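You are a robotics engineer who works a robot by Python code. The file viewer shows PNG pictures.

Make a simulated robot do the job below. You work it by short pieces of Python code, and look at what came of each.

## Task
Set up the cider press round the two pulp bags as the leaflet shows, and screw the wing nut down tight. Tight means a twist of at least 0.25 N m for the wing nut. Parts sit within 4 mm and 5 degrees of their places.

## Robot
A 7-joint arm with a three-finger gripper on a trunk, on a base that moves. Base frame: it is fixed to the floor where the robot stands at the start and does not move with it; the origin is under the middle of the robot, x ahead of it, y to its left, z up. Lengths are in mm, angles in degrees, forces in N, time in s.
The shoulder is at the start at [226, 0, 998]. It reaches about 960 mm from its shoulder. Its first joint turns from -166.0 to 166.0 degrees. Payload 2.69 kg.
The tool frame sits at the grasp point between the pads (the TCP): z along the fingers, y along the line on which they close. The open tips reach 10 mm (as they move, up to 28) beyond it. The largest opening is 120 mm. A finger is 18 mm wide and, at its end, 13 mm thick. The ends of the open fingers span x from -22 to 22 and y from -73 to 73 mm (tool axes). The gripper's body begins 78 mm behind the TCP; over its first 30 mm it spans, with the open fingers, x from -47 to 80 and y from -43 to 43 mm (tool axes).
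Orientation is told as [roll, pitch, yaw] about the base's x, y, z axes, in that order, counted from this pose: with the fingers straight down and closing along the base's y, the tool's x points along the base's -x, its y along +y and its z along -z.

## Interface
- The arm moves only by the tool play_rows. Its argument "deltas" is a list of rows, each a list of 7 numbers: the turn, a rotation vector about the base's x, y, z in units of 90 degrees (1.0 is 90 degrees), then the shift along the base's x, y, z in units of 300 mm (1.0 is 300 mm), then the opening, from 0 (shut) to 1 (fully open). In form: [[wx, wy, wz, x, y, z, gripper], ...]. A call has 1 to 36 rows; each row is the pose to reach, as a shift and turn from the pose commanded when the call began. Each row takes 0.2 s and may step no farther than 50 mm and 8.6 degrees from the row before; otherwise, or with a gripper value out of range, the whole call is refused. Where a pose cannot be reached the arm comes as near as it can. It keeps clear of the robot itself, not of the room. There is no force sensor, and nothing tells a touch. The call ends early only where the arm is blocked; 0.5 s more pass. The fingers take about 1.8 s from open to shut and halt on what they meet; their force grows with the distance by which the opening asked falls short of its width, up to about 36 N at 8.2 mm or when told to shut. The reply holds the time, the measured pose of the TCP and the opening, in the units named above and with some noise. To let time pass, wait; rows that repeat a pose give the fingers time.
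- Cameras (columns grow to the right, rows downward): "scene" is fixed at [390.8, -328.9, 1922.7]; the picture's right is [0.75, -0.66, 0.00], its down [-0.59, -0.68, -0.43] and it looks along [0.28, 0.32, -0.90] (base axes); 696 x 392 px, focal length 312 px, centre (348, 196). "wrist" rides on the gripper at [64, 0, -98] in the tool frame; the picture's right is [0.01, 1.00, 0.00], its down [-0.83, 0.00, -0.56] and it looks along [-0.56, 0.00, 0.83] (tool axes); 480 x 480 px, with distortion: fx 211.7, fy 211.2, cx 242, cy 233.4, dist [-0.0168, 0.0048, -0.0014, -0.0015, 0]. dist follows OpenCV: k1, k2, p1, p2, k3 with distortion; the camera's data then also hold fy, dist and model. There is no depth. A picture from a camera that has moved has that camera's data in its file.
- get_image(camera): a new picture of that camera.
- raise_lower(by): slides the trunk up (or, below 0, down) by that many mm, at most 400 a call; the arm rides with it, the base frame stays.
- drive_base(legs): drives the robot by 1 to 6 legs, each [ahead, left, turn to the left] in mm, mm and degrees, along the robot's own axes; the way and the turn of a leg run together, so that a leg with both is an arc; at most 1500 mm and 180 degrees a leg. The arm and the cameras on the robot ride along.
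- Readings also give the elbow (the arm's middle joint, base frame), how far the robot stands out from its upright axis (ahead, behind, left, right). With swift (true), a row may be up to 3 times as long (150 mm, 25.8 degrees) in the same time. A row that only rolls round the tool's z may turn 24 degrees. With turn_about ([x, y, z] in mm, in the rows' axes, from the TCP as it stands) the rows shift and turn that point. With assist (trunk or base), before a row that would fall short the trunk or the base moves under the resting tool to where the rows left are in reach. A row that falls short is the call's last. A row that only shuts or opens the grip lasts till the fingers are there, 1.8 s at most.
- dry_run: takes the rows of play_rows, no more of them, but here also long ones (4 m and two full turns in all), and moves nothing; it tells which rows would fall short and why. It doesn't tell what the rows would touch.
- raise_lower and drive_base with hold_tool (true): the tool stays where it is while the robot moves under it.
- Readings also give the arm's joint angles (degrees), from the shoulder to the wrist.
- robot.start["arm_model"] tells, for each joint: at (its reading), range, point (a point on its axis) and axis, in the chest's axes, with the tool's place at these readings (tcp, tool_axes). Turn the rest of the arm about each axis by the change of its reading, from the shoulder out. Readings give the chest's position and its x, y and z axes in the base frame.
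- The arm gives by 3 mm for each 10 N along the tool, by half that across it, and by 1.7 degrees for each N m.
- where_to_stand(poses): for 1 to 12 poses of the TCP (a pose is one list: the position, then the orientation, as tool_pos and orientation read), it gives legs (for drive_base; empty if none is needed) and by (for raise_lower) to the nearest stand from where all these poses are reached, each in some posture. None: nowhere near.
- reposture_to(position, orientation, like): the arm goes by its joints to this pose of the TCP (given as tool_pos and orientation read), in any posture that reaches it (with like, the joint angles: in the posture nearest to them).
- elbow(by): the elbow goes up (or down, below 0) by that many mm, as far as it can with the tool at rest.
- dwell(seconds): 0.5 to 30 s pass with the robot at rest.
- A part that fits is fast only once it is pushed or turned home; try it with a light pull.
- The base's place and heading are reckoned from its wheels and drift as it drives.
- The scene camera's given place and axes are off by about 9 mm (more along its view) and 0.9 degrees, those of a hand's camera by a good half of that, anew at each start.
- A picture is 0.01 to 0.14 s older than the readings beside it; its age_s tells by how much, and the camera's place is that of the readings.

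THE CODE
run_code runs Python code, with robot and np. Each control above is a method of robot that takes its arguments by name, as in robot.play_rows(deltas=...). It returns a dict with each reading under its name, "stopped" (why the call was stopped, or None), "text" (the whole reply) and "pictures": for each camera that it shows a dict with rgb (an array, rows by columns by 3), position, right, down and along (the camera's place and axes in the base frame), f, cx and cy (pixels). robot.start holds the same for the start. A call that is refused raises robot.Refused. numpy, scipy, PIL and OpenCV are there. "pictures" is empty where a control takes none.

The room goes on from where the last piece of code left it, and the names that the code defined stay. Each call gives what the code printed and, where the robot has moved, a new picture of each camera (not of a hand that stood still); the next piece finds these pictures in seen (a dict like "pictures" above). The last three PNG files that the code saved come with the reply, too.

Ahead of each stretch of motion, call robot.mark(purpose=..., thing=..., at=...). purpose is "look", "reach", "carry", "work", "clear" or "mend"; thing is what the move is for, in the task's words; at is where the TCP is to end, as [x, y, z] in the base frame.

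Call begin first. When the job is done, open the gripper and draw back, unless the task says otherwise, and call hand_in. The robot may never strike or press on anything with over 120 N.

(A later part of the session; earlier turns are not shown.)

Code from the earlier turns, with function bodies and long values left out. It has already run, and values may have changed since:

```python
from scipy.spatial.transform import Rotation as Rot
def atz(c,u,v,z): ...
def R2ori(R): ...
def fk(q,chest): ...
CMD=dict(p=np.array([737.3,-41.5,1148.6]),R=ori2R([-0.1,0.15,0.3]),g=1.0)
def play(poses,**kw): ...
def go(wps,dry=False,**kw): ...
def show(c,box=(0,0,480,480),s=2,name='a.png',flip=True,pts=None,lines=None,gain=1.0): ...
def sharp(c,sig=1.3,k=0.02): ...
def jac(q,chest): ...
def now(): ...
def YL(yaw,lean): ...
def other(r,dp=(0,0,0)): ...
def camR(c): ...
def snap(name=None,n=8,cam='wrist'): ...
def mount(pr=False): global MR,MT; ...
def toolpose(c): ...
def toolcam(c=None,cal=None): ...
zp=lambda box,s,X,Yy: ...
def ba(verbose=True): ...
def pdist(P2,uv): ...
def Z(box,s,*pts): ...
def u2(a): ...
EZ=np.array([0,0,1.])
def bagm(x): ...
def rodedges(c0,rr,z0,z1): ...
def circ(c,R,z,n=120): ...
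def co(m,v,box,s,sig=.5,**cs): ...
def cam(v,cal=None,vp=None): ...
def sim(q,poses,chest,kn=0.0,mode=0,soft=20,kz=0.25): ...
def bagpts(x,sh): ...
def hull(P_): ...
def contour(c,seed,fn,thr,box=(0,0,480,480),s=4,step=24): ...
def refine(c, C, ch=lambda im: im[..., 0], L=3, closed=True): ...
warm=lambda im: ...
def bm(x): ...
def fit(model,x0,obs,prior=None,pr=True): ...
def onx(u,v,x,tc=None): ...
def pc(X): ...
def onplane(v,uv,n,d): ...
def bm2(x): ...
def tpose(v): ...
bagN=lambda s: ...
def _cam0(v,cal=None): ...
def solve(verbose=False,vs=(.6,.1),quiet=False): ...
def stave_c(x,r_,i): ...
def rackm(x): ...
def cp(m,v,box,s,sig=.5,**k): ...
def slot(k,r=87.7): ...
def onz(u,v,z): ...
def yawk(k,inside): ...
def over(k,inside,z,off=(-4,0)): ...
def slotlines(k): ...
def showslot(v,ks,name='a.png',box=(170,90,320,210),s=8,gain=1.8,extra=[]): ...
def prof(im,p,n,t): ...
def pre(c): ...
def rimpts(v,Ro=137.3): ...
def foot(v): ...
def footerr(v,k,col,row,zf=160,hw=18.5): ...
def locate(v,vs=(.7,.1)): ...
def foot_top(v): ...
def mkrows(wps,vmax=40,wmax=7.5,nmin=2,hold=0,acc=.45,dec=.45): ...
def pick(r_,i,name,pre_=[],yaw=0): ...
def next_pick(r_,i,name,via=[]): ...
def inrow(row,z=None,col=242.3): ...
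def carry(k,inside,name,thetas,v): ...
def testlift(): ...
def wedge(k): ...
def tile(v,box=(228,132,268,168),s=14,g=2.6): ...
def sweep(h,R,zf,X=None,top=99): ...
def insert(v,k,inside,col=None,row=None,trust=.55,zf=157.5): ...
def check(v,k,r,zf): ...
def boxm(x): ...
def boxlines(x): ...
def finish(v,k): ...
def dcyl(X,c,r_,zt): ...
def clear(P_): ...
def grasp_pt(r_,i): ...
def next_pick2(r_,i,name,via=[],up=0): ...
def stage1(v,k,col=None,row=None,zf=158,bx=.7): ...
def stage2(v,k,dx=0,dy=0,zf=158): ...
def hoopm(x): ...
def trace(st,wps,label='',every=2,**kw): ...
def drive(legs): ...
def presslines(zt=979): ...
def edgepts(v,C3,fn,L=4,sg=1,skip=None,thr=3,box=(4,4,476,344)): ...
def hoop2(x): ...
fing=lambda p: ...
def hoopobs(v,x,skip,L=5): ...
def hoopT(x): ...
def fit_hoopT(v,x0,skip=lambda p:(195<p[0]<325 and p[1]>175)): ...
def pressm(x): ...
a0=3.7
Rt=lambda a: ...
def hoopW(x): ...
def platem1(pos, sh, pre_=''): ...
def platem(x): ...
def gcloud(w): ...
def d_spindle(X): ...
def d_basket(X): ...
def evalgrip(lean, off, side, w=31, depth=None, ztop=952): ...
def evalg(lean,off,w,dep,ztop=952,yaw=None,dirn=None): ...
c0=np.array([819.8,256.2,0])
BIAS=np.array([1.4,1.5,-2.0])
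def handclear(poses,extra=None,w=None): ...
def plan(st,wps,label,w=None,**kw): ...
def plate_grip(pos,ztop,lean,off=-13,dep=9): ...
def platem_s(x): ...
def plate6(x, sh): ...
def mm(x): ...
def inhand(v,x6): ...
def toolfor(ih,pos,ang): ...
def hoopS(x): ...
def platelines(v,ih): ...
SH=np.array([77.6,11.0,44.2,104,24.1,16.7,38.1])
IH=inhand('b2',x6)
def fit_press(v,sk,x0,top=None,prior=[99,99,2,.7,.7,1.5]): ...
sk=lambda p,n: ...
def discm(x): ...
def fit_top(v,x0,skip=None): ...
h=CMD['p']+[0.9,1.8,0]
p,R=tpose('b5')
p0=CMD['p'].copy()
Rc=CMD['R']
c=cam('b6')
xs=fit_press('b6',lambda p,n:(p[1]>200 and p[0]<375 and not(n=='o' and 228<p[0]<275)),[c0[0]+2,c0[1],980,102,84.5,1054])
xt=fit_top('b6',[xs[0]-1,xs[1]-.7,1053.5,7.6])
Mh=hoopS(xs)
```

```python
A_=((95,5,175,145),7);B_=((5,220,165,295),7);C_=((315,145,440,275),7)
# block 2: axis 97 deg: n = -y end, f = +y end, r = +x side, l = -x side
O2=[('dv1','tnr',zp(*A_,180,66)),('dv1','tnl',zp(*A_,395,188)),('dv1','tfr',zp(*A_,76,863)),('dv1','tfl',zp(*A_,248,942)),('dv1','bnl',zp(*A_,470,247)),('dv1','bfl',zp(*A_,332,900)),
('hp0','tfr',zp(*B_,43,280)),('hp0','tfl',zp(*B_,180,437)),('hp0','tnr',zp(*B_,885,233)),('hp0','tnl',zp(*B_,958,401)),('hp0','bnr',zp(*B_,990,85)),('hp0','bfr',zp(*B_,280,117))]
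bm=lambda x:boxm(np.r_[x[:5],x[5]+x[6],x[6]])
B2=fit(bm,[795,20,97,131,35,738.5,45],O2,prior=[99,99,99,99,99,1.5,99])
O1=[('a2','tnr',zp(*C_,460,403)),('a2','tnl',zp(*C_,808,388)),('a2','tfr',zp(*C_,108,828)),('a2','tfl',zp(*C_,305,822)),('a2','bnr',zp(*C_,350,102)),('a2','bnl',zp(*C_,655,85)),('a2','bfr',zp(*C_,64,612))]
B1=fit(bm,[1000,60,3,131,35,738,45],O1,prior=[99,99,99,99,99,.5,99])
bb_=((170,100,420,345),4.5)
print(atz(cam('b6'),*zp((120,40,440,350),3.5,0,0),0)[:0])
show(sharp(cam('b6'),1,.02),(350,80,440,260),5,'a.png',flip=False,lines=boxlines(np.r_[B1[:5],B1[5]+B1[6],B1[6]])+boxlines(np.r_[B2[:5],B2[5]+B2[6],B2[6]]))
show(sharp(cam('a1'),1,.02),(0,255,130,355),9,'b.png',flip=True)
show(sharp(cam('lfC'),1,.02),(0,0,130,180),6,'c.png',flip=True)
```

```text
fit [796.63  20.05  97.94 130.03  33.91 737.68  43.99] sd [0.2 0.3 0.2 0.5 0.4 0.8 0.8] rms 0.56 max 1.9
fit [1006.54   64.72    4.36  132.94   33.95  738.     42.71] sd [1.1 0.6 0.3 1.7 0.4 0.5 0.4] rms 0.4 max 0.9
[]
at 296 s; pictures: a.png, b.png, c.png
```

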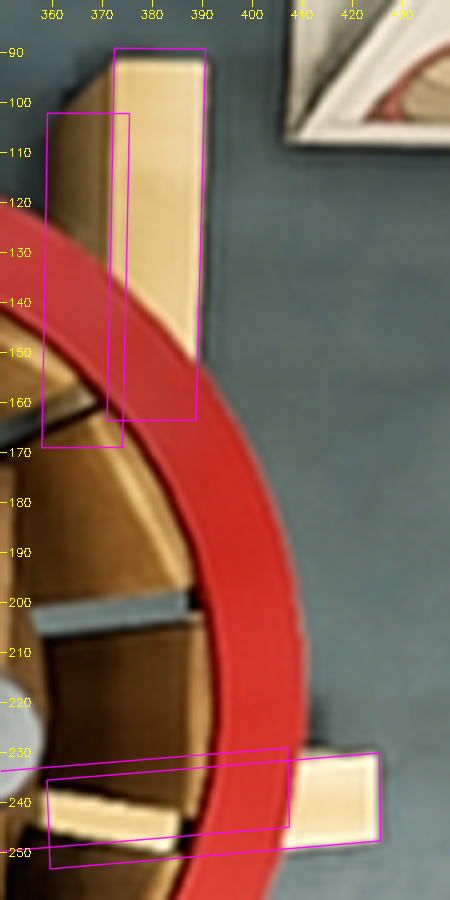

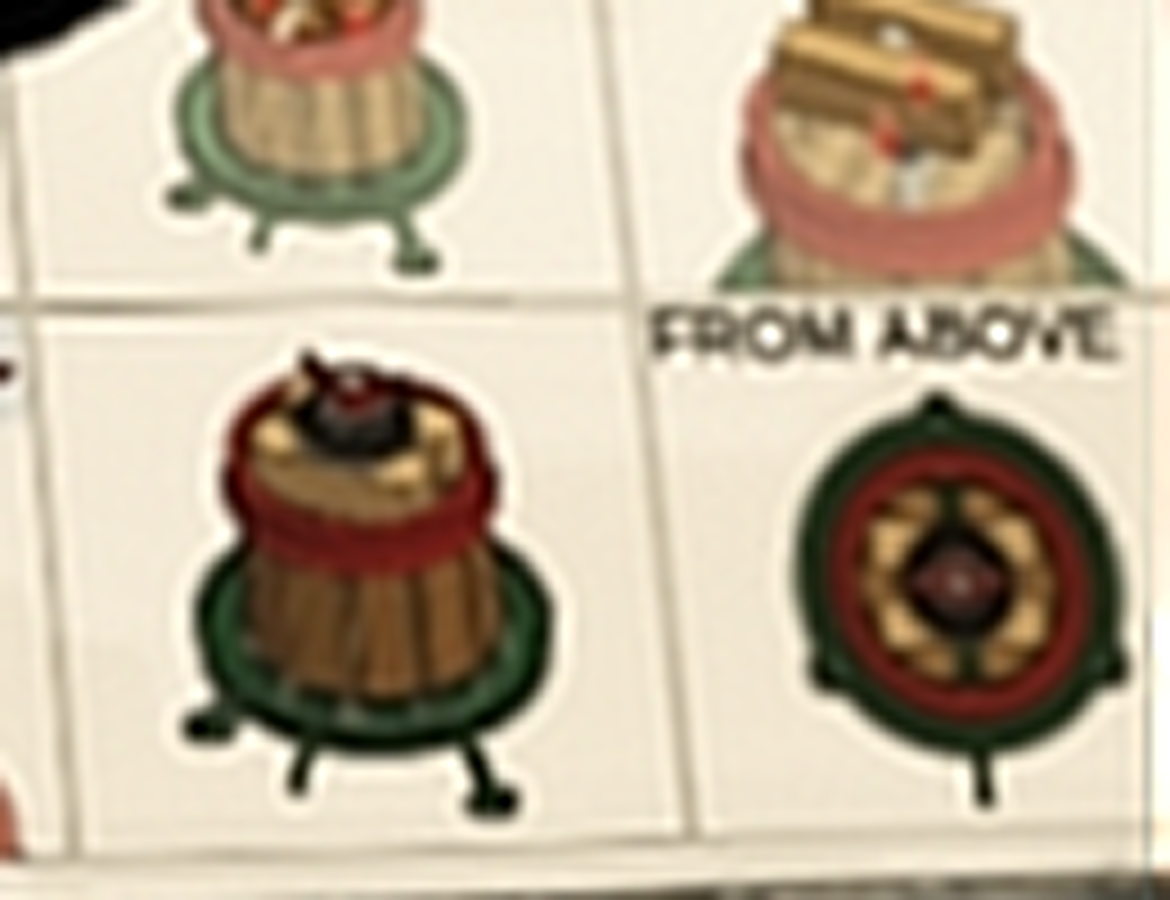

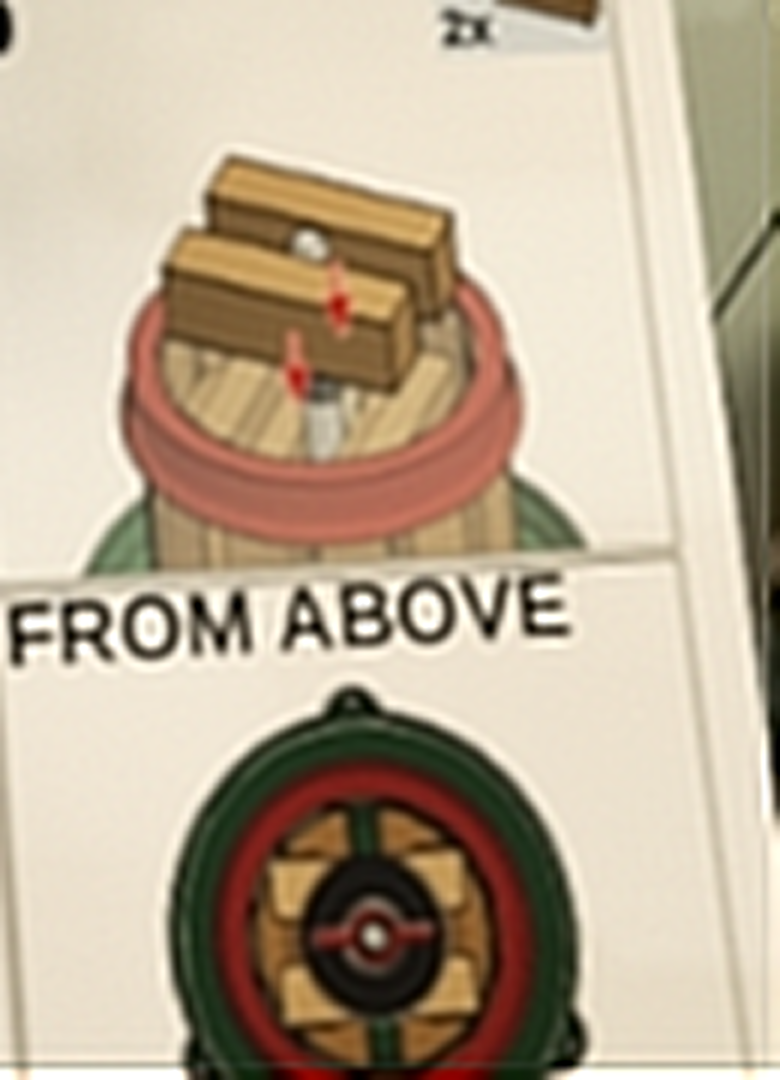

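```python
c0=np.array([820.5,256.3,0])
def block_grip(cx,cy,yaw,ztop,off=26,dep=17):
    R=YL(yaw,0);return np.array([cx,cy,ztop-dep+27])-off*R[:,0],R
gb,Rb=block_grip(1003.5,64.5,184.4,781.5)
tb,Rtb=block_grip(*(c0+28.6*u2(a0))[:2],a0+270,998)
print(gb,tb)
Wa=[(np.array([875,315,1052.]),YL(184,22),.3),(np.array([950,200,1020.]),YL(184,10),.38),(gb-BIAS+[-3,8,70],Rb,.46)]
st=plan(now(),Wa,'to block')
st=plan(st,[(gb-BIAS,Rb,.42)],'down')
hv=tb-BIAS+[6,0,38]
Wb=[(gb-BIAS+[0,0,80],),(np.array([975,110,1010.]),YL(215,0)),(np.array([935,190,1056.]),YL(255,0)),(hv+[28,-8,6],Rtb),(hv,Rtb)]
kw=dict(vmax=32,wmax=7,acc=.25,dec=.3)
st2=plan(st,Wb,'carry',w=34,**kw)
BX=np.array(np.meshgrid(np.linspace(-65,65,27),np.linspace(-17,17,5),[0,44])).reshape(3,-1).T
IHb=(Rb.T@(np.array([1003.5,64.5,737.5])-gb),Rb.T@Rot.from_euler('z',184.4,degrees=True).as_matrix())
sv=dict(CMD);CMD.update(p=st['p'],R=st['R']);ps=mkrows(Wb,**kw);CMD.update(sv)
print([(round(d_basket(X).min()),round(d_spindle(X).min())) for X in [p_+BIAS+(IHb[0]+BX@IHb[1].T)@R_.T for p_,R_,_ in ps]])
st=plan(st2,[(tb-BIAS,Rtb)],'set',w=39)
```

```text
[977.57662844  62.50530527 791.5       ] [ 850.7182267   232.19981794 1008.        ]
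to block 13 rows q [-41. 103.  98.  71.  75.  86. -33.] elb [ 642.  214. 1112.] minclear 74 minelbz 1112 short 0.0 margin [ 70.  10.  49.  47.  89.  25. 139.]
    hand: spindle, basket, lowest z [ 14.7  19.3 833.7]
down 4 rows q [-39.  98. 102.  71.  78.  81. -35.] elb [ 651.  211. 1077.] minclear 30 minelbz 1077 short 0.0 margin [123.  22.  45.  69.  86.  29. 137.]
    hand: spindle, basket, lowest z [163.6  66.4 763.6]
carry 20 rows q [ -67.  115.   81.   78.   67.  103. -110.] elb [ 512.  296. 1191.] minclear 35 minelbz 1080 short 0.0 margin [97.  7. 45. 53. 86. 12. 62.]
    hand: spindle, basket, lowest z [  8.2  36.8 770.1]
[(107, 205), (107, 205), (107, 205), (107, 205), (108, 205), (105, 202), (99, 197), (92, 189), (85, 182), (78, 176), (68, 165), (55, 152), (41, 136), (27, 119), (19, 101), (18, 80), (17, 54), (16, 30), (12, 15), (10, 8)]
set 3 rows q [ -69.  112.   82.   84.   69.   99. -112.] elb [ 503.  309. 1174.] minclear 71 minelbz 1174 short 0.0 margin [95. 10. 65. 63. 95. 13. 60.]
    hand: spindle, basket, lowest z [  5.8   3.6 980.1]
at 296 s; pictures: none, as the robot has not moved
```

```python
robot.mark(purpose='reach',thing='block',at=gb.round().tolist())
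r=go(Wa)
snap('c0',10);print((tpose('c0')[0]-CMD['p']).round(1), 'arm clear',clear(fk(np.array(r['joint angles']),np.array(r['chest position']))[2]))
K_=((205,50,290,240),5)
show(sharp(cam('c0'),1,.02),K_[0],5,'a.png',flip=False,lines=boxlines([1003.5,64.5,4.4,130,34,781.5,44]))
show(sharp(cam('c0'),1,.02),K_[0],5,'b.png',flip=False)
```

```text
t 299.6 pos [974.2, 71.4, 862.8] ori [0.1, 0.3, -175.7] w 55.1 q [-40.1, 101.3, 96.2, 70.6, 77.3, 87.8, -33.5] elb [641.9, 215.5, 1102.5] chestz 1034.5 stop None
  cmd [973.2  69.  863.5] [   0.     0.  -175.6] err [ 1.   2.4 -0.7]
[ 0.7  4.  -2. ] arm clear 72.48544010595154
at 300 s; pictures: scene, wrist, a.png, b.png
```

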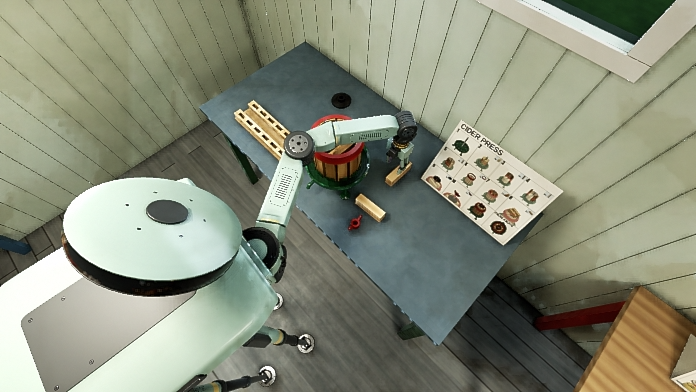

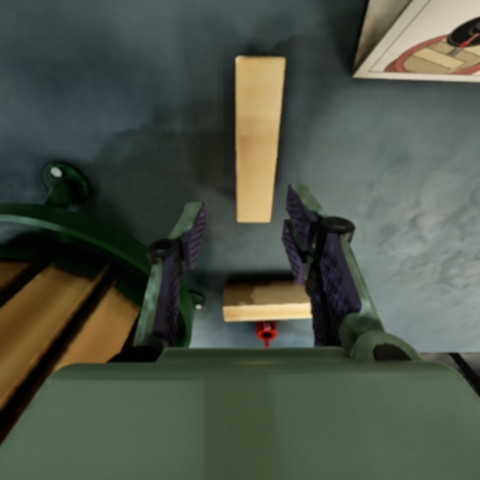

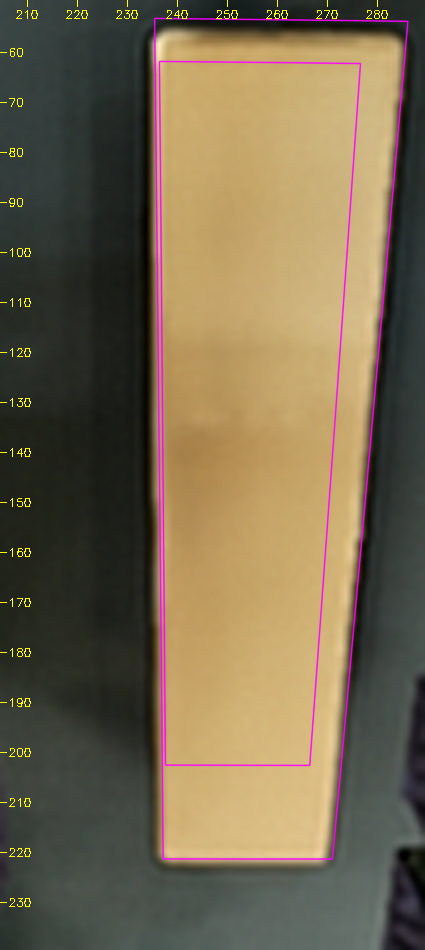

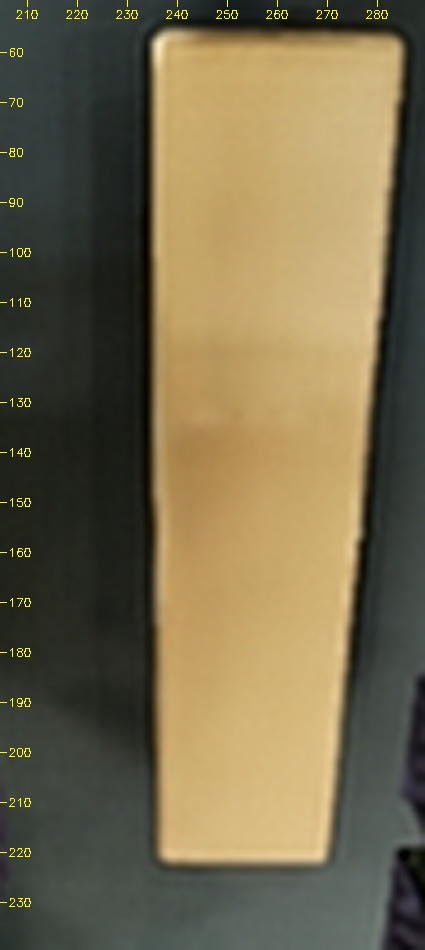

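```python
def block6(x,L=130,W=34,H=44):
    Rt_=Rot.from_rotvec(np.radians([x[4],x[5],0])).as_matrix();return {k:v@Rt_.T+x[:3] for k,v in boxm([0,0,x[3],L,W,H,H]).items()}
def fit_block(v,x0,names,skip=None,prior=[99,99,1,99,.3,.3],Ls=(4,2.5),pr=True):
    x=np.array(x0,float)
    for L in Ls:
        M=block6(x);O=[]
        for n in names:
            E=edgepts(v,np.linspace(M[n][0],M[n][-1],26 if n[1] in 'rl' else 9)[1:-1],lambda V:V[:,0]-.5*V[:,2],L,0,skip,6,box=(4,4,476,344))
            if len(E): O.append((v,n,E))
        x=fit(block6,x,O,prior=prior,pr=pr and L==Ls[-1])
    return x
xk=fit_block('c0',[1002.2,65,737.5,4.4,0,0],['tr','tl','tn','tf'])
gb,Rb=block_grip(xk[0],xk[1],xk[3]+180,781.5);bb=np.array([.8,2.8,-1.5]);gc=gb-bb
r=play(mkrows([(gc+[0,1,25],Rb,.43),(gc,Rb,.40)],vmax=26)+[(gc,Rb,0.0)])
snap('c1',8);print((tpose('c1')[0]-CMD['p']).round(1),r['width']);assert 31<r['width']<36
robot.mark(purpose='carry',thing='block',at=tb.round().tolist())
r=go([(gc+[0,0,20],)],vmax=10)
snap('c2',10);print((tpose('c2')[0]-CMD['p']).round(1),r['width'])
sk=lambda p:175<p[1]<290 and not(232<p[0]<258)
x6=fit_block('c2',xk+[0,0,19.5,0,0,0],['tr','tl','tn','tf'],sk,prior=[99,99,1.5,99,.5,1],Ls=(7,4,2.5))
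show(sharp(cam('c2'),1,.02),(170,0,330,300),3.5,'a.png',flip=False,lines=[v for v in block6(x6).values() if v.ndim==2])
```

```text
fit [1002.63   65.01  737.95    4.18   -0.06   -0.8 ] sd [0.2 0.2 0.4 0.1 0.3 0.3] rms 0.2 max 0.6
t 301.8 pos [978.6, 61.6, 790.6] ori [0.1, 0.2, -175.7] w 34.2 q [-38.6, 96.0, 100.0, 70.5, 80.9, 82.5, -34.5] elb [648.6, 208.7, 1066.7] chestz 1034.5 stop None
  cmd [975.9  60.3 793. ] [   0.     0.  -175.8] err [ 2.7  1.3 -2.4]
[ 2.   4.  -2.2] 34.2
t 303.0 pos [978.1, 61.9, 810.8] ori [0.1, 0.1, -175.6] w 34.2 q [-38.7, 97.5, 99.0, 70.4, 79.8, 84.0, -34.3] elb [649.7, 208.9, 1077.6] chestz 1034.4 stop None
  cmd [975.9  60.3 813. ] [   0.     0.  -175.8] err [ 2.2  1.6 -2.2]
[ 1.1  3.1 -2.3] 34.2
fit [1001.77   64.86  757.08    4.47   -0.42   -0.02] sd [0.1 0.4 0.2 0.2 0.5 0.3] rms 0.19 max 0.5
at 303 s; pictures: scene, wrist, a.png
```

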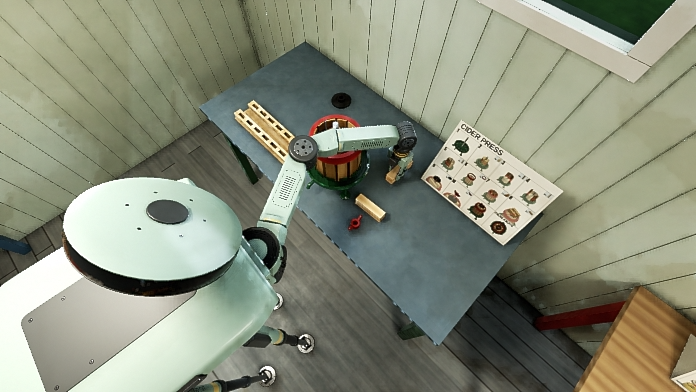

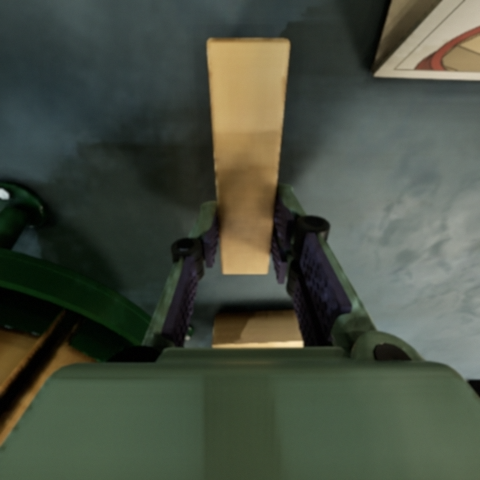

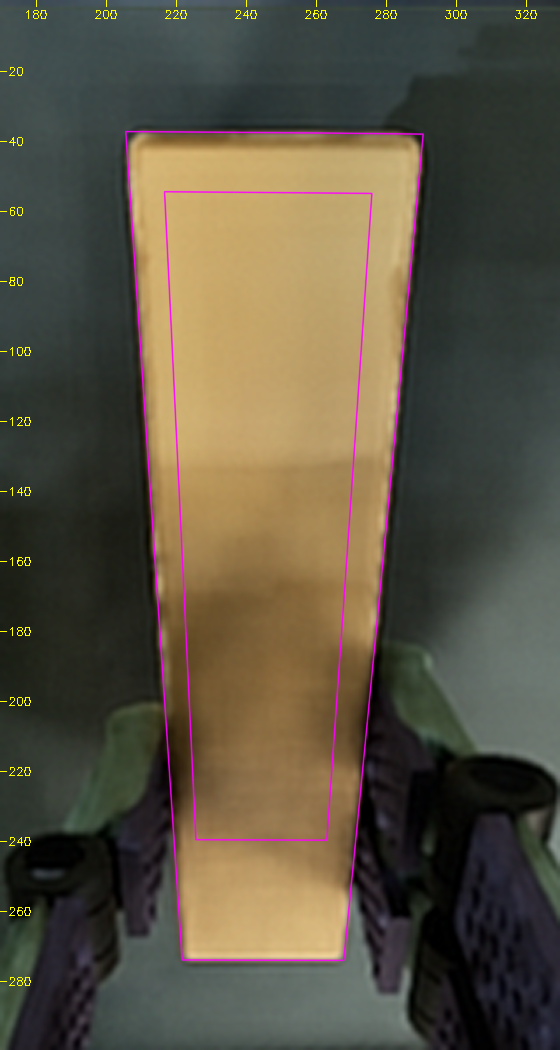

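```python
x6[4]=0;IH=inhand('c2',x6);print(IH[0].round(1))
tb,Rtb=toolfor(IH,c0+28.6*u2(a0)+954*EZ,a0+90);print(tb.round(1),R2ori(Rtb).round(2))
hv=tb-BIAS+[6,0,38]
Wb=[(gc+[0,0,80],),(np.array([975,110,1012.]),YL(215,0)),(np.array([935,190,1056.]),YL(255,0)),(hv+[28,-8,6],Rtb),(hv,Rtb)]
plan(now(),Wb,'carry',w=34,**kw);ps=mkrows(Wb,**kw)
cl=np.array([(round(d_basket(X).min()),round(d_spindle(X).min())) for X in [p_+BIAS+(IH[0]+BX@IH[1].T)@R_.T for p_,R_,_ in ps]]);print(cl[-9:].tolist())
assert cl.min()>6
r=play(ps);print(r['width'])
snap('c3',10);c=cam('c3');Mh=hoopS([c0[0],c0[1],980,102,84.4,1054])
def blocklines(v,ih):
    p,R=tpose(v);return [p+(ih[0]+L_@ih[1].T)@R.T for L_ in block6([0,0,0,0,0,0]).values() if L_.ndim==2]
show(sharp(c,1,.02),(0,0,400,350),2.8,'a.png',flip=False,gain=1.3,lines=blocklines('c3',IH)+[Mh['s+'](c),Mh['s-'](c),Mh['i'],Mh['o'],circ(c0,7.5,1054)])
```

```text
[24.8  0.3 53.6]
[ 850.2  233.4 1007.6] [  0.16  -0.07 -86.31]
carry 20 rows q [ -67.  115.   81.   79.   67.  103. -110.] elb [ 511.  297. 1190.] minclear 45 minelbz 1082 short 0.0 margin [97.  8. 48. 53. 85. 11. 62.]
    hand: spindle, basket, lowest z [  6.8  36.5 789.4]
[[52, 149], [39, 133], [26, 117], [19, 99], [18, 78], [17, 52], [16, 30], [12, 15], [10, 8]]
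t 307.5 pos [856.7, 232.9, 1047.5] ori [0.5, -0.2, -86.2] w 34.2 q [-66.6, 117.6, 84.9, 78.1, 63.6, 99.4, -108.2] elb [509.7, 290.8, 1203.8] chestz 1036.4 stop None
  cmd [ 854.8  231.9 1047.6] [  0.2  -0.1 -86.3] err [ 1.9  1.  -0.1]
34.2
at 307 s; pictures: scene, wrist, a.png
```

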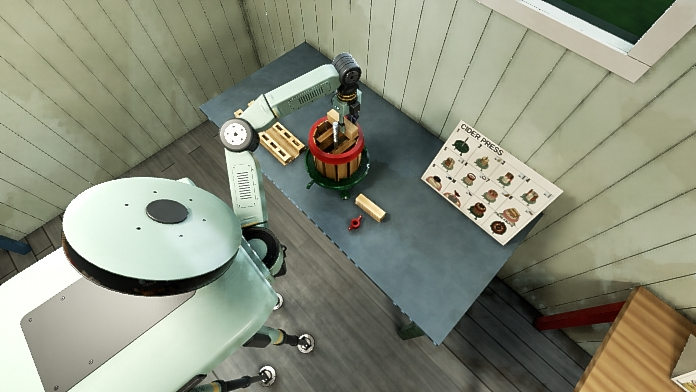

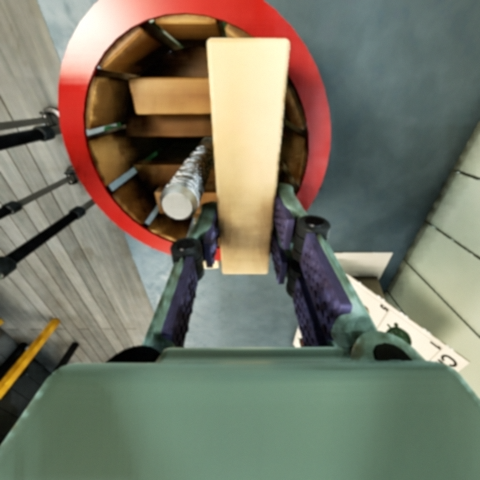

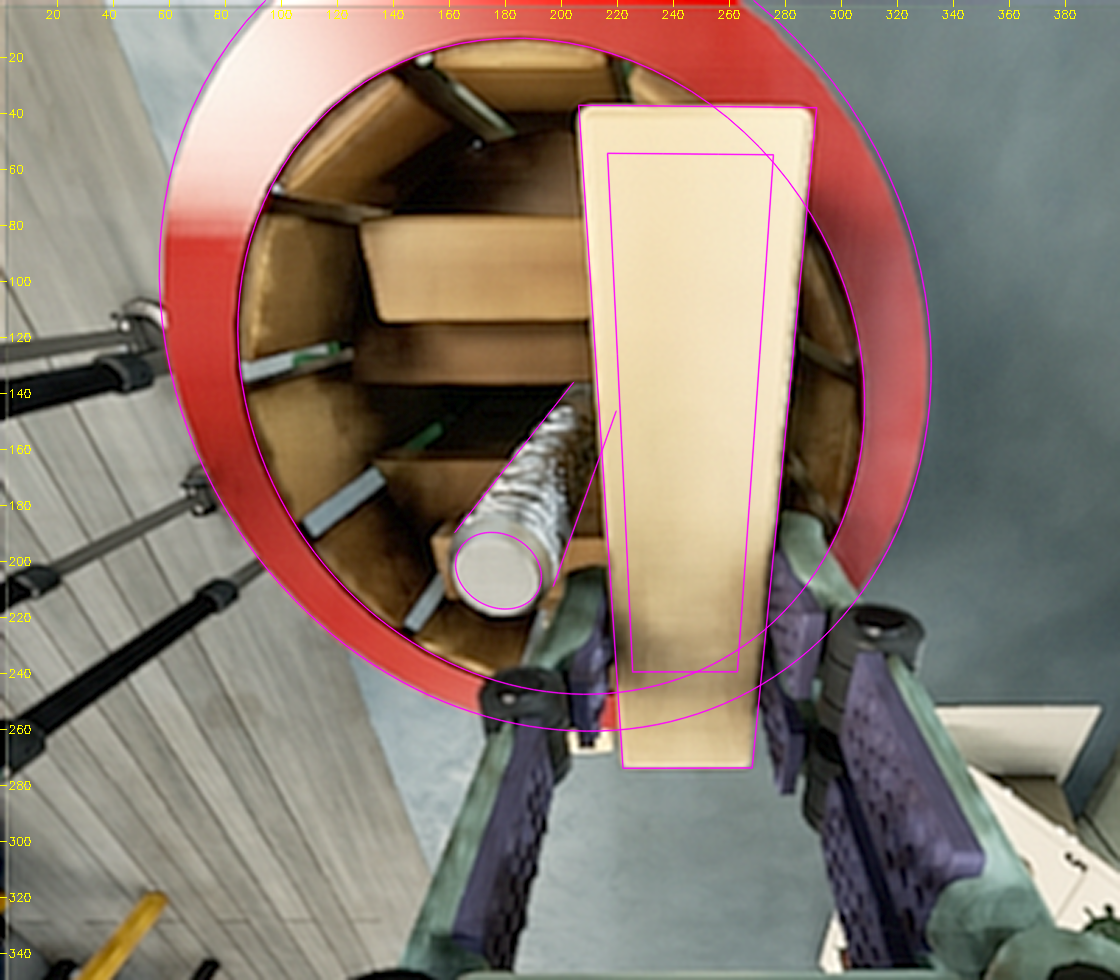

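```python
sk=lambda p,n:(203<p[0]<296 and p[1]>34) or (p[1]>178 and 168<p[0]<332)
xs=fit_press('c3',sk,[c0[0],c0[1],980,102,84.4,1054],prior=[99,99,2,.3,.3,1.5])
xt=fit_top('c3',[xs[0],xs[1]-1,1053.5,7.6])
def relp(v,ih,cc):
    p,R=tpose(v);b_=p+R@ih[0];d=b_-np.r_[cc[:2],0];return np.array([d@u2(a0),d@u2(a0+90),b_[2]]).round(2),Rot.from_matrix(R@ih[1]).as_euler('xyz',degrees=True).round(2)
print('vs hoop',relp('c3',IH,xs),'vs spindle',relp('c3',IH,xt))
Mh=hoopS(np.r_[xt[:2],xs[2:]])
show(sharp(c,1,.02),(140,120,230,230),8,'a.png',flip=False,gain=1.3,lines=[Mh['s+'](c),Mh['s-'](c),discm(xt)['d']])
```

```text
fit [ 819.84  256.01  978.59  101.75   84.63 1054.  ] sd [0.1 0.1 0.4 0.2 0.2 1.5] rms 0.57 max 2.3
[65, 73]
fit [ 819.69  254.71 1053.46    7.58] sd [0.3 0.5 1.  0.1] rms 0.24 max 1.0
vs hoop (array([ 35.67,   0.16, 993.04]), array([-0.26,  0.21, 93.82])) vs spindle (array([ 35.9 ,   1.45, 993.04]), array([-0.26,  0.21, 93.82]))
at 307 s; pictures: a.png
```

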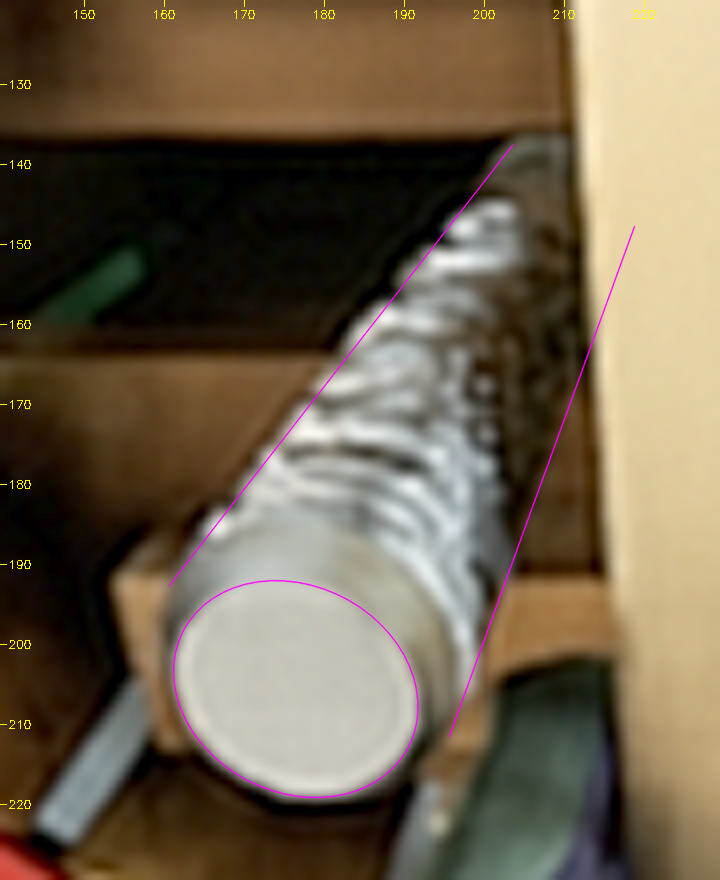

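```python
h=CMD['p']-7.1*u2(a0)-0.4*u2(a0+90)
r=go([(h+[0,0,-4],),(h+[0,0,-13],)],vmax=7)
snap('c4',10);c=cam('c4')
xs=fit_press('c4',sk,xs,prior=[99,99,2,.3,.3,1.5]);xt=fit_top('c4',xt)
print('vs hoop',relp('c4',IH,xs),'vs spindle',relp('c4',IH,xt))
Mh=hoopS(xs)
show(sharp(c,1,.02),(30,0,380,300),3,'a.png',flip=False,gain=1.3,lines=blocklines('c4',IH)+[Mh['i'],Mh['o'],discm(xt)['d']])
```

```text
t 308.9 pos [849.2, 233.5, 1033.3] ori [0.5, -0.2, -86.2] w 34.2 q [-68.5, 116.8, 85.0, 81.6, 63.9, 97.8, -109.3] elb [498.7, 299.3, 1199.5] chestz 1036.4 stop None
  cmd [ 847.7  231.1 1034.6] [  0.2  -0.1 -86.3] err [ 1.5  2.4 -1.3]
fit [ 820.16  257.15  979.93  101.78   84.65 1054.  ] sd [0.1 0.1 0.4 0.2 0.2 1.5] rms 0.53 max 1.6
[64, 79]
fit [ 819.52  255.28 1053.41    7.57] sd [0.2 0.6 1.  0.1] rms 0.27 max 0.9
vs hoop (array([ 27.91,   0.25, 979.37]), array([-0.2 ,  0.12, 93.88])) vs spindle (array([ 28.67,   2.07, 979.37]), array([-0.2 ,  0.12, 93.88]))
at 309 s; pictures: scene, wrist, a.png
```

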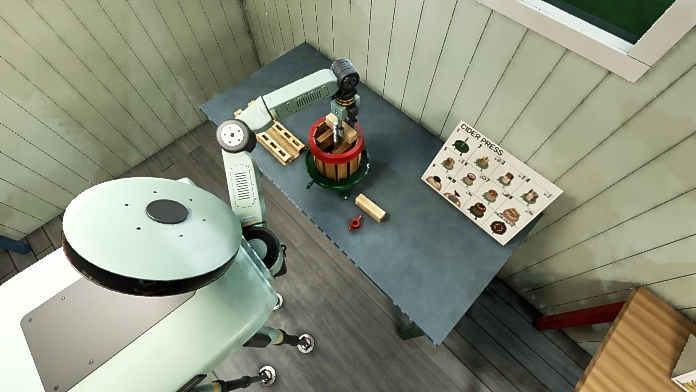

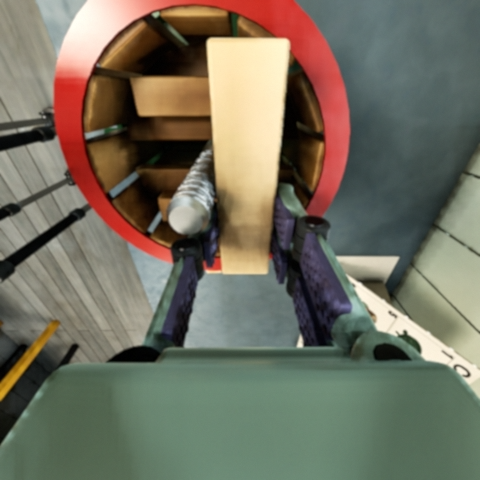

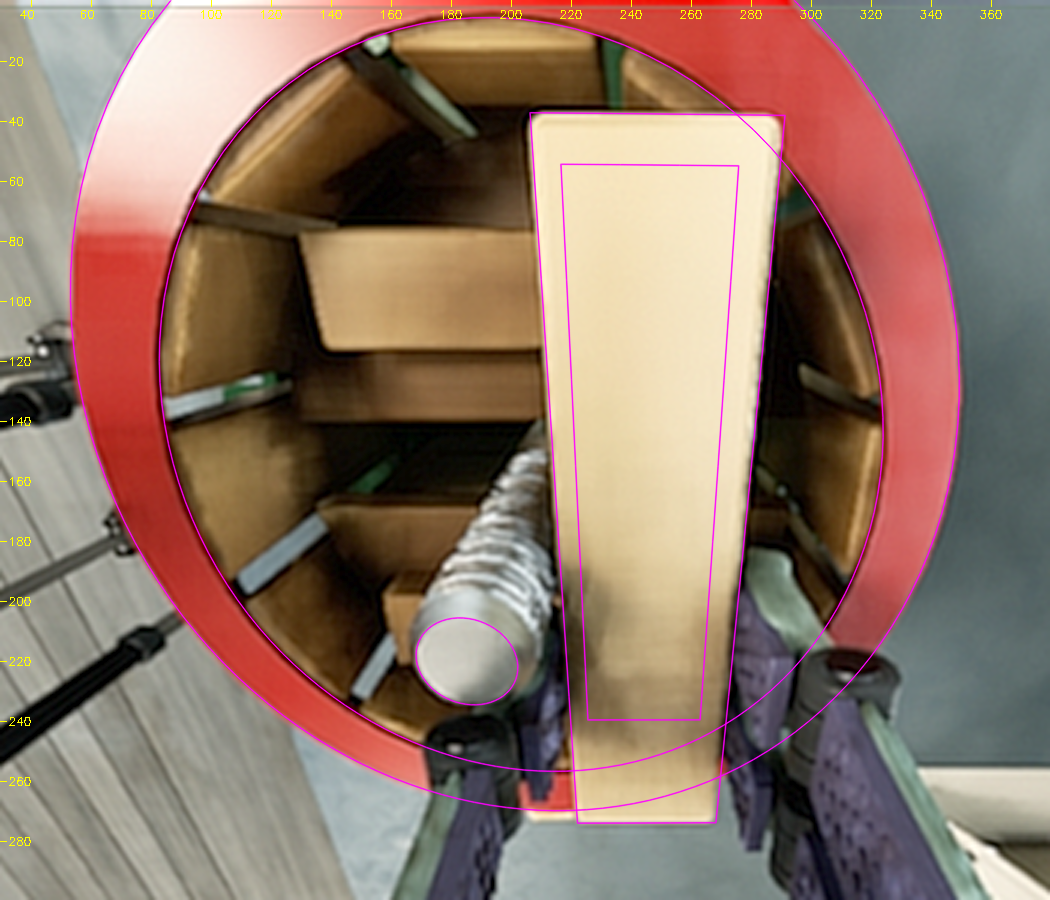

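```python
h=CMD['p']+0.2*u2(a0)-0.5*u2(a0+90)
r=go([(h+[0,0,-10],),(h+[0,0,-26],)],vmax=7)
snap('c5',10);c=cam('c5')
xs=fit_press('c5',sk,xs,prior=[99,99,2,.3,.3,1.5]);xt=fit_top('c5',xt)
print('vs hoop',relp('c5',IH,xs),'vs spindle',relp('c5',IH,xt))
Mh=hoopS(xs)
show(sharp(c,1,.02),(30,0,400,320),3,'a.png',flip=False,gain=1.3,lines=blocklines('c5',IH)+[Mh['i'],Mh['o'],discm(xt)['d']])
```

```text
t 310.4 pos [848.7, 232.7, 1009.1] ori [0.4, 0.2, -86.2] w 34.2 q [-69.0, 115.4, 86.3, 84.2, 65.2, 95.5, -110.4] elb [498.6, 301.6, 1193.2] chestz 1036.6 stop None
  cmd [ 848.   230.6 1008.6] [  0.2  -0.1 -86.3] err [0.7 2.1 0.5]
fit [ 817.98  256.81  980.36  101.82   84.62 1054.  ] sd [0.1 0.1 0.3 0.2 0.2 1.5] rms 0.69 max 1.9
[64, 68]
fit [ 819.59  256.18 1053.75    7.84] sd [0.3 0.7 0.9 0.1] rms 0.91 max 2.3
vs hoop (array([ 27.66,  -0.11, 955.85]), array([-0.25, -0.06, 93.88])) vs spindle (array([ 26.09,   0.62, 955.85]), array([-0.25, -0.06, 93.88]))
at 310 s; pictures: scene, wrist, a.png
```

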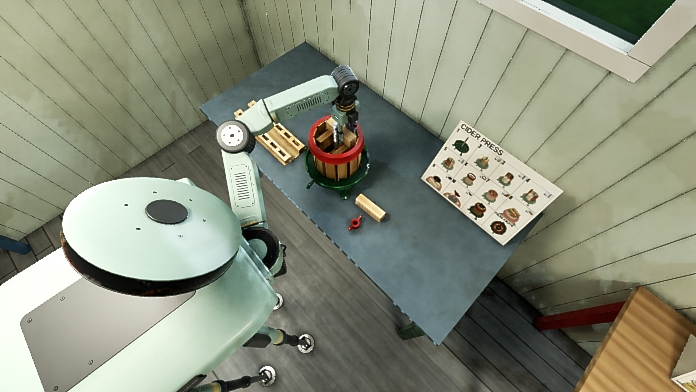

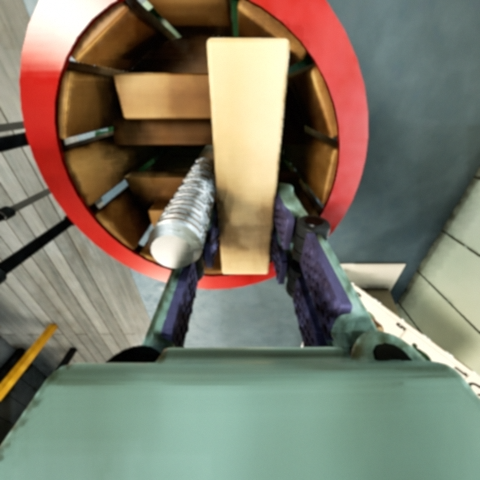

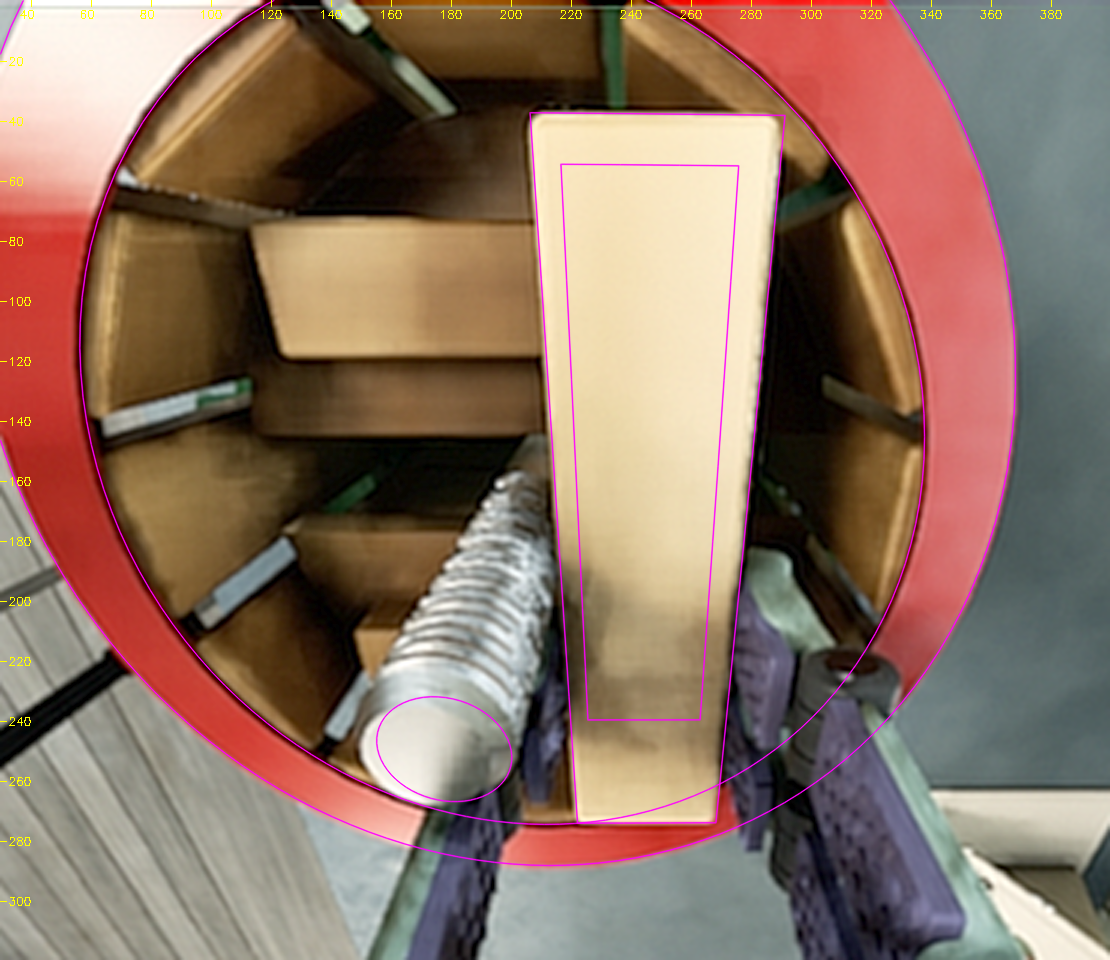

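```python
v='lfC';c=cam(v)
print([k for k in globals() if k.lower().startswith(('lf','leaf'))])
# leaflet plane from corners seen in two views
show(sharp(cam('lfB'),1,.02),(20,0,480,340),2.5,'a.png',flip=False)
show(sharp(cam('lfC'),1,.02),(20,0,110,70),12,'b.png',flip=False)
show(sharp(cam('lfA'),1,.02),(45,65,135,160),11,'c.png',flip=False)
```

```text
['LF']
at 310 s; pictures: a.png, b.png, c.png
```

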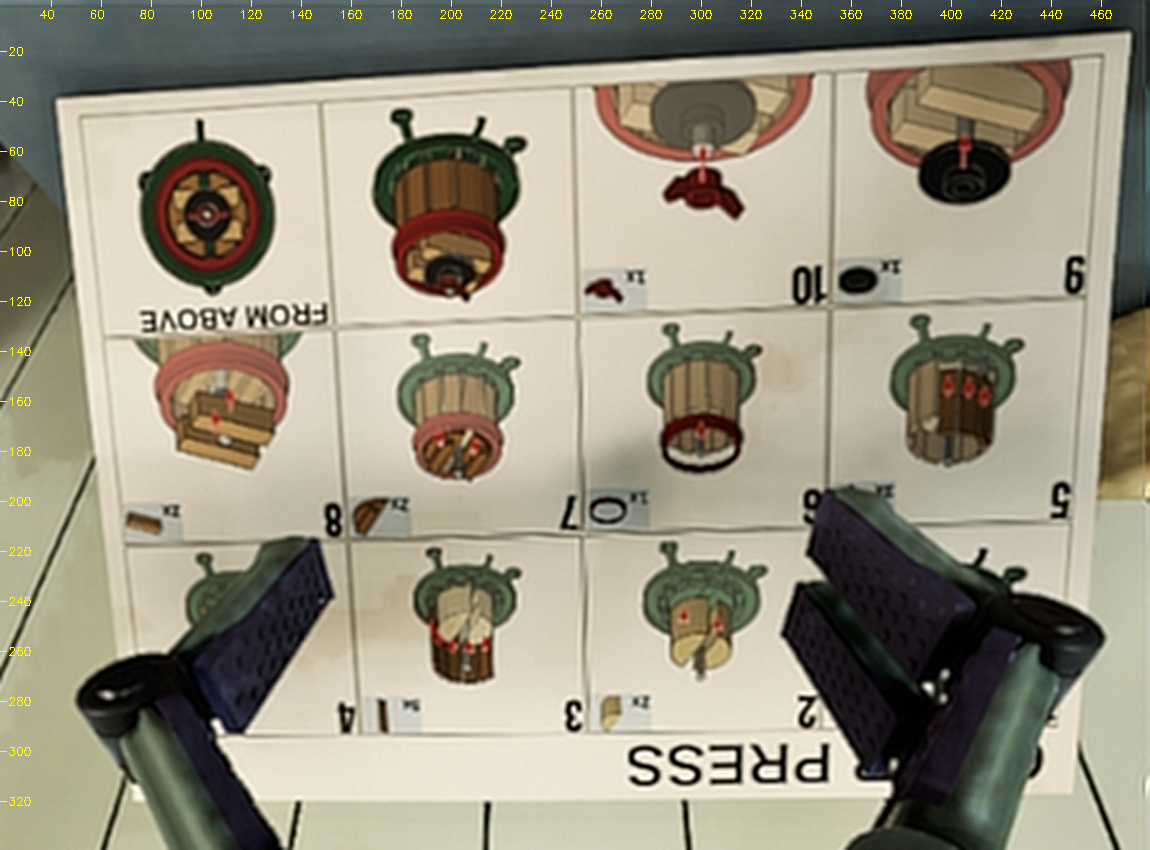

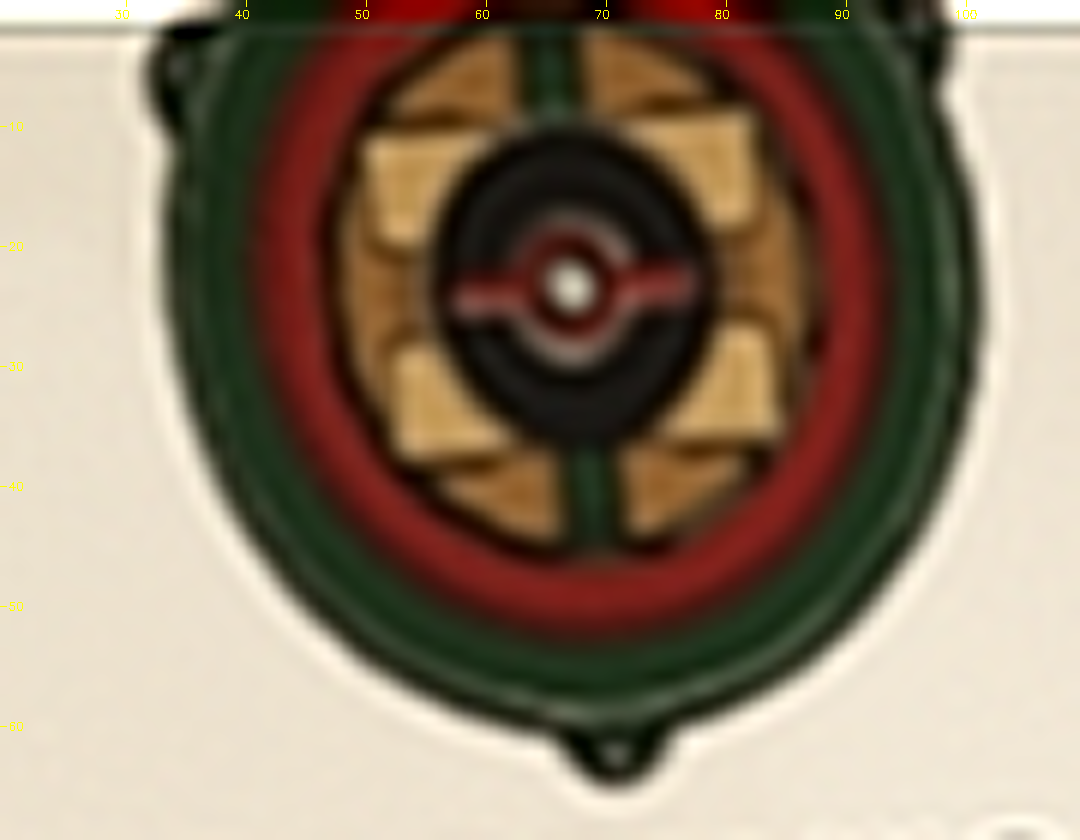

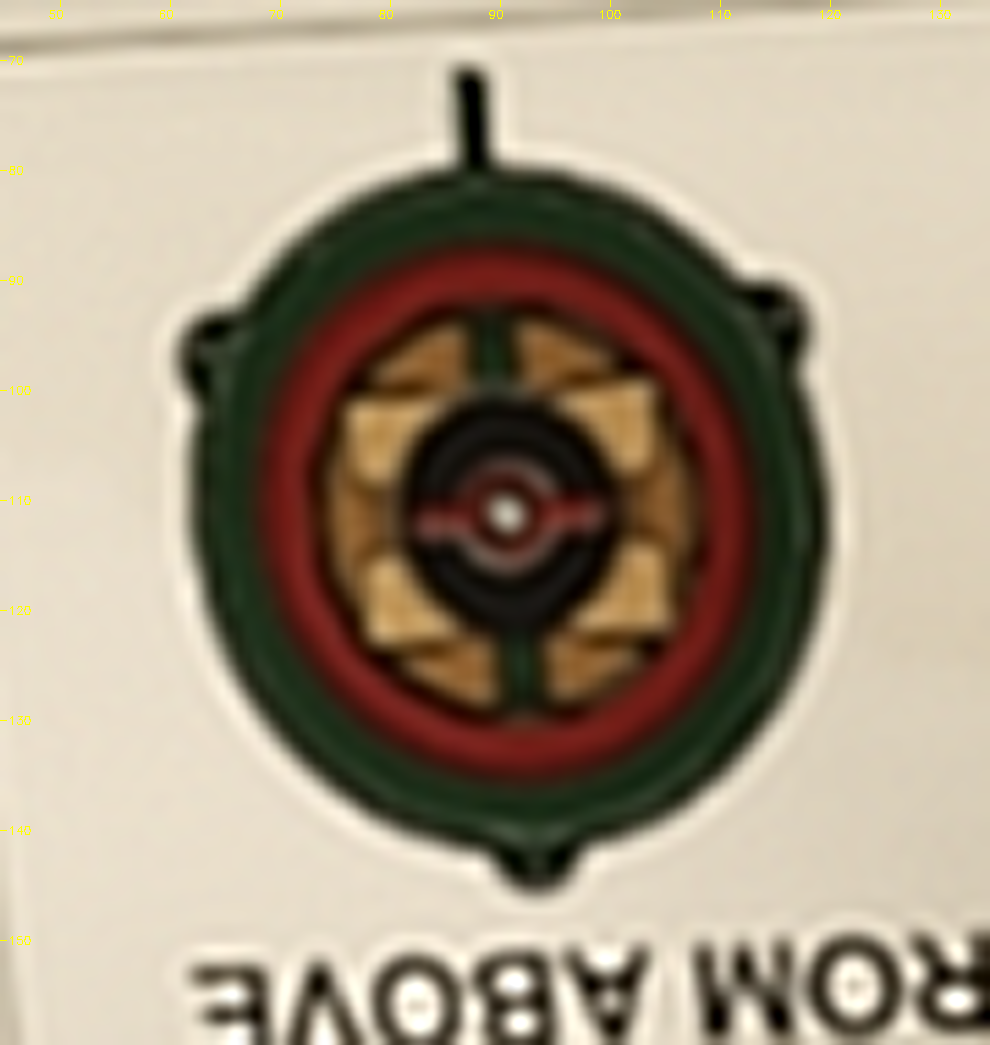

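```python
h=CMD['p'].copy();Rc=CMD['R']
r=play([(h+1.6*u2(a0)+[0,0,1.8],Rc,0),(h+3.4*u2(a0)+[0,0,1.8],Rc,0),(h+3.4*u2(a0)+[0,0,0.6],Rc,0)])
snap('c6',10);c=cam('c6')
xs=fit_press('c6',sk,xs,prior=[99,99,2,.3,.3,1.5])
print('vs hoop',relp('c6',IH,xs))
Mh=hoopS(xs)
show(sharp(c,1,.02),(30,0,400,320),3,'a.png',flip=False,gain=1.3,lines=blocklines('c6',IH)+[Mh['i'],Mh['o'],circ(xs[:2],7.6,1054),Mh['s+'](c),Mh['s-'](c)])
```

```text
t 311.1 pos [851.3, 232.9, 1007.3] ori [0.2, 0.1, -86.0] w 34.2 q [-68.3, 115.3, 86.6, 83.3, 65.2, 95.8, -110.2] elb [499.7, 302.4, 1191.1] chestz 1036.5 stop None
  cmd [ 851.4  230.8 1009.2] [  0.2  -0.1 -86.3] err [-0.1  2.1 -1.9]
fit [ 820.32  256.13  979.96  101.84   84.59 1054.  ] sd [0.1 0.1 0.3 0.2 0.2 1.5] rms 0.72 max 2.2
[64, 67]
vs hoop (array([ 30.18,  -0.05, 955.48]), array([-0.16, -0.16, 93.9 ]))
at 311 s; pictures: scene, wrist, a.png
```

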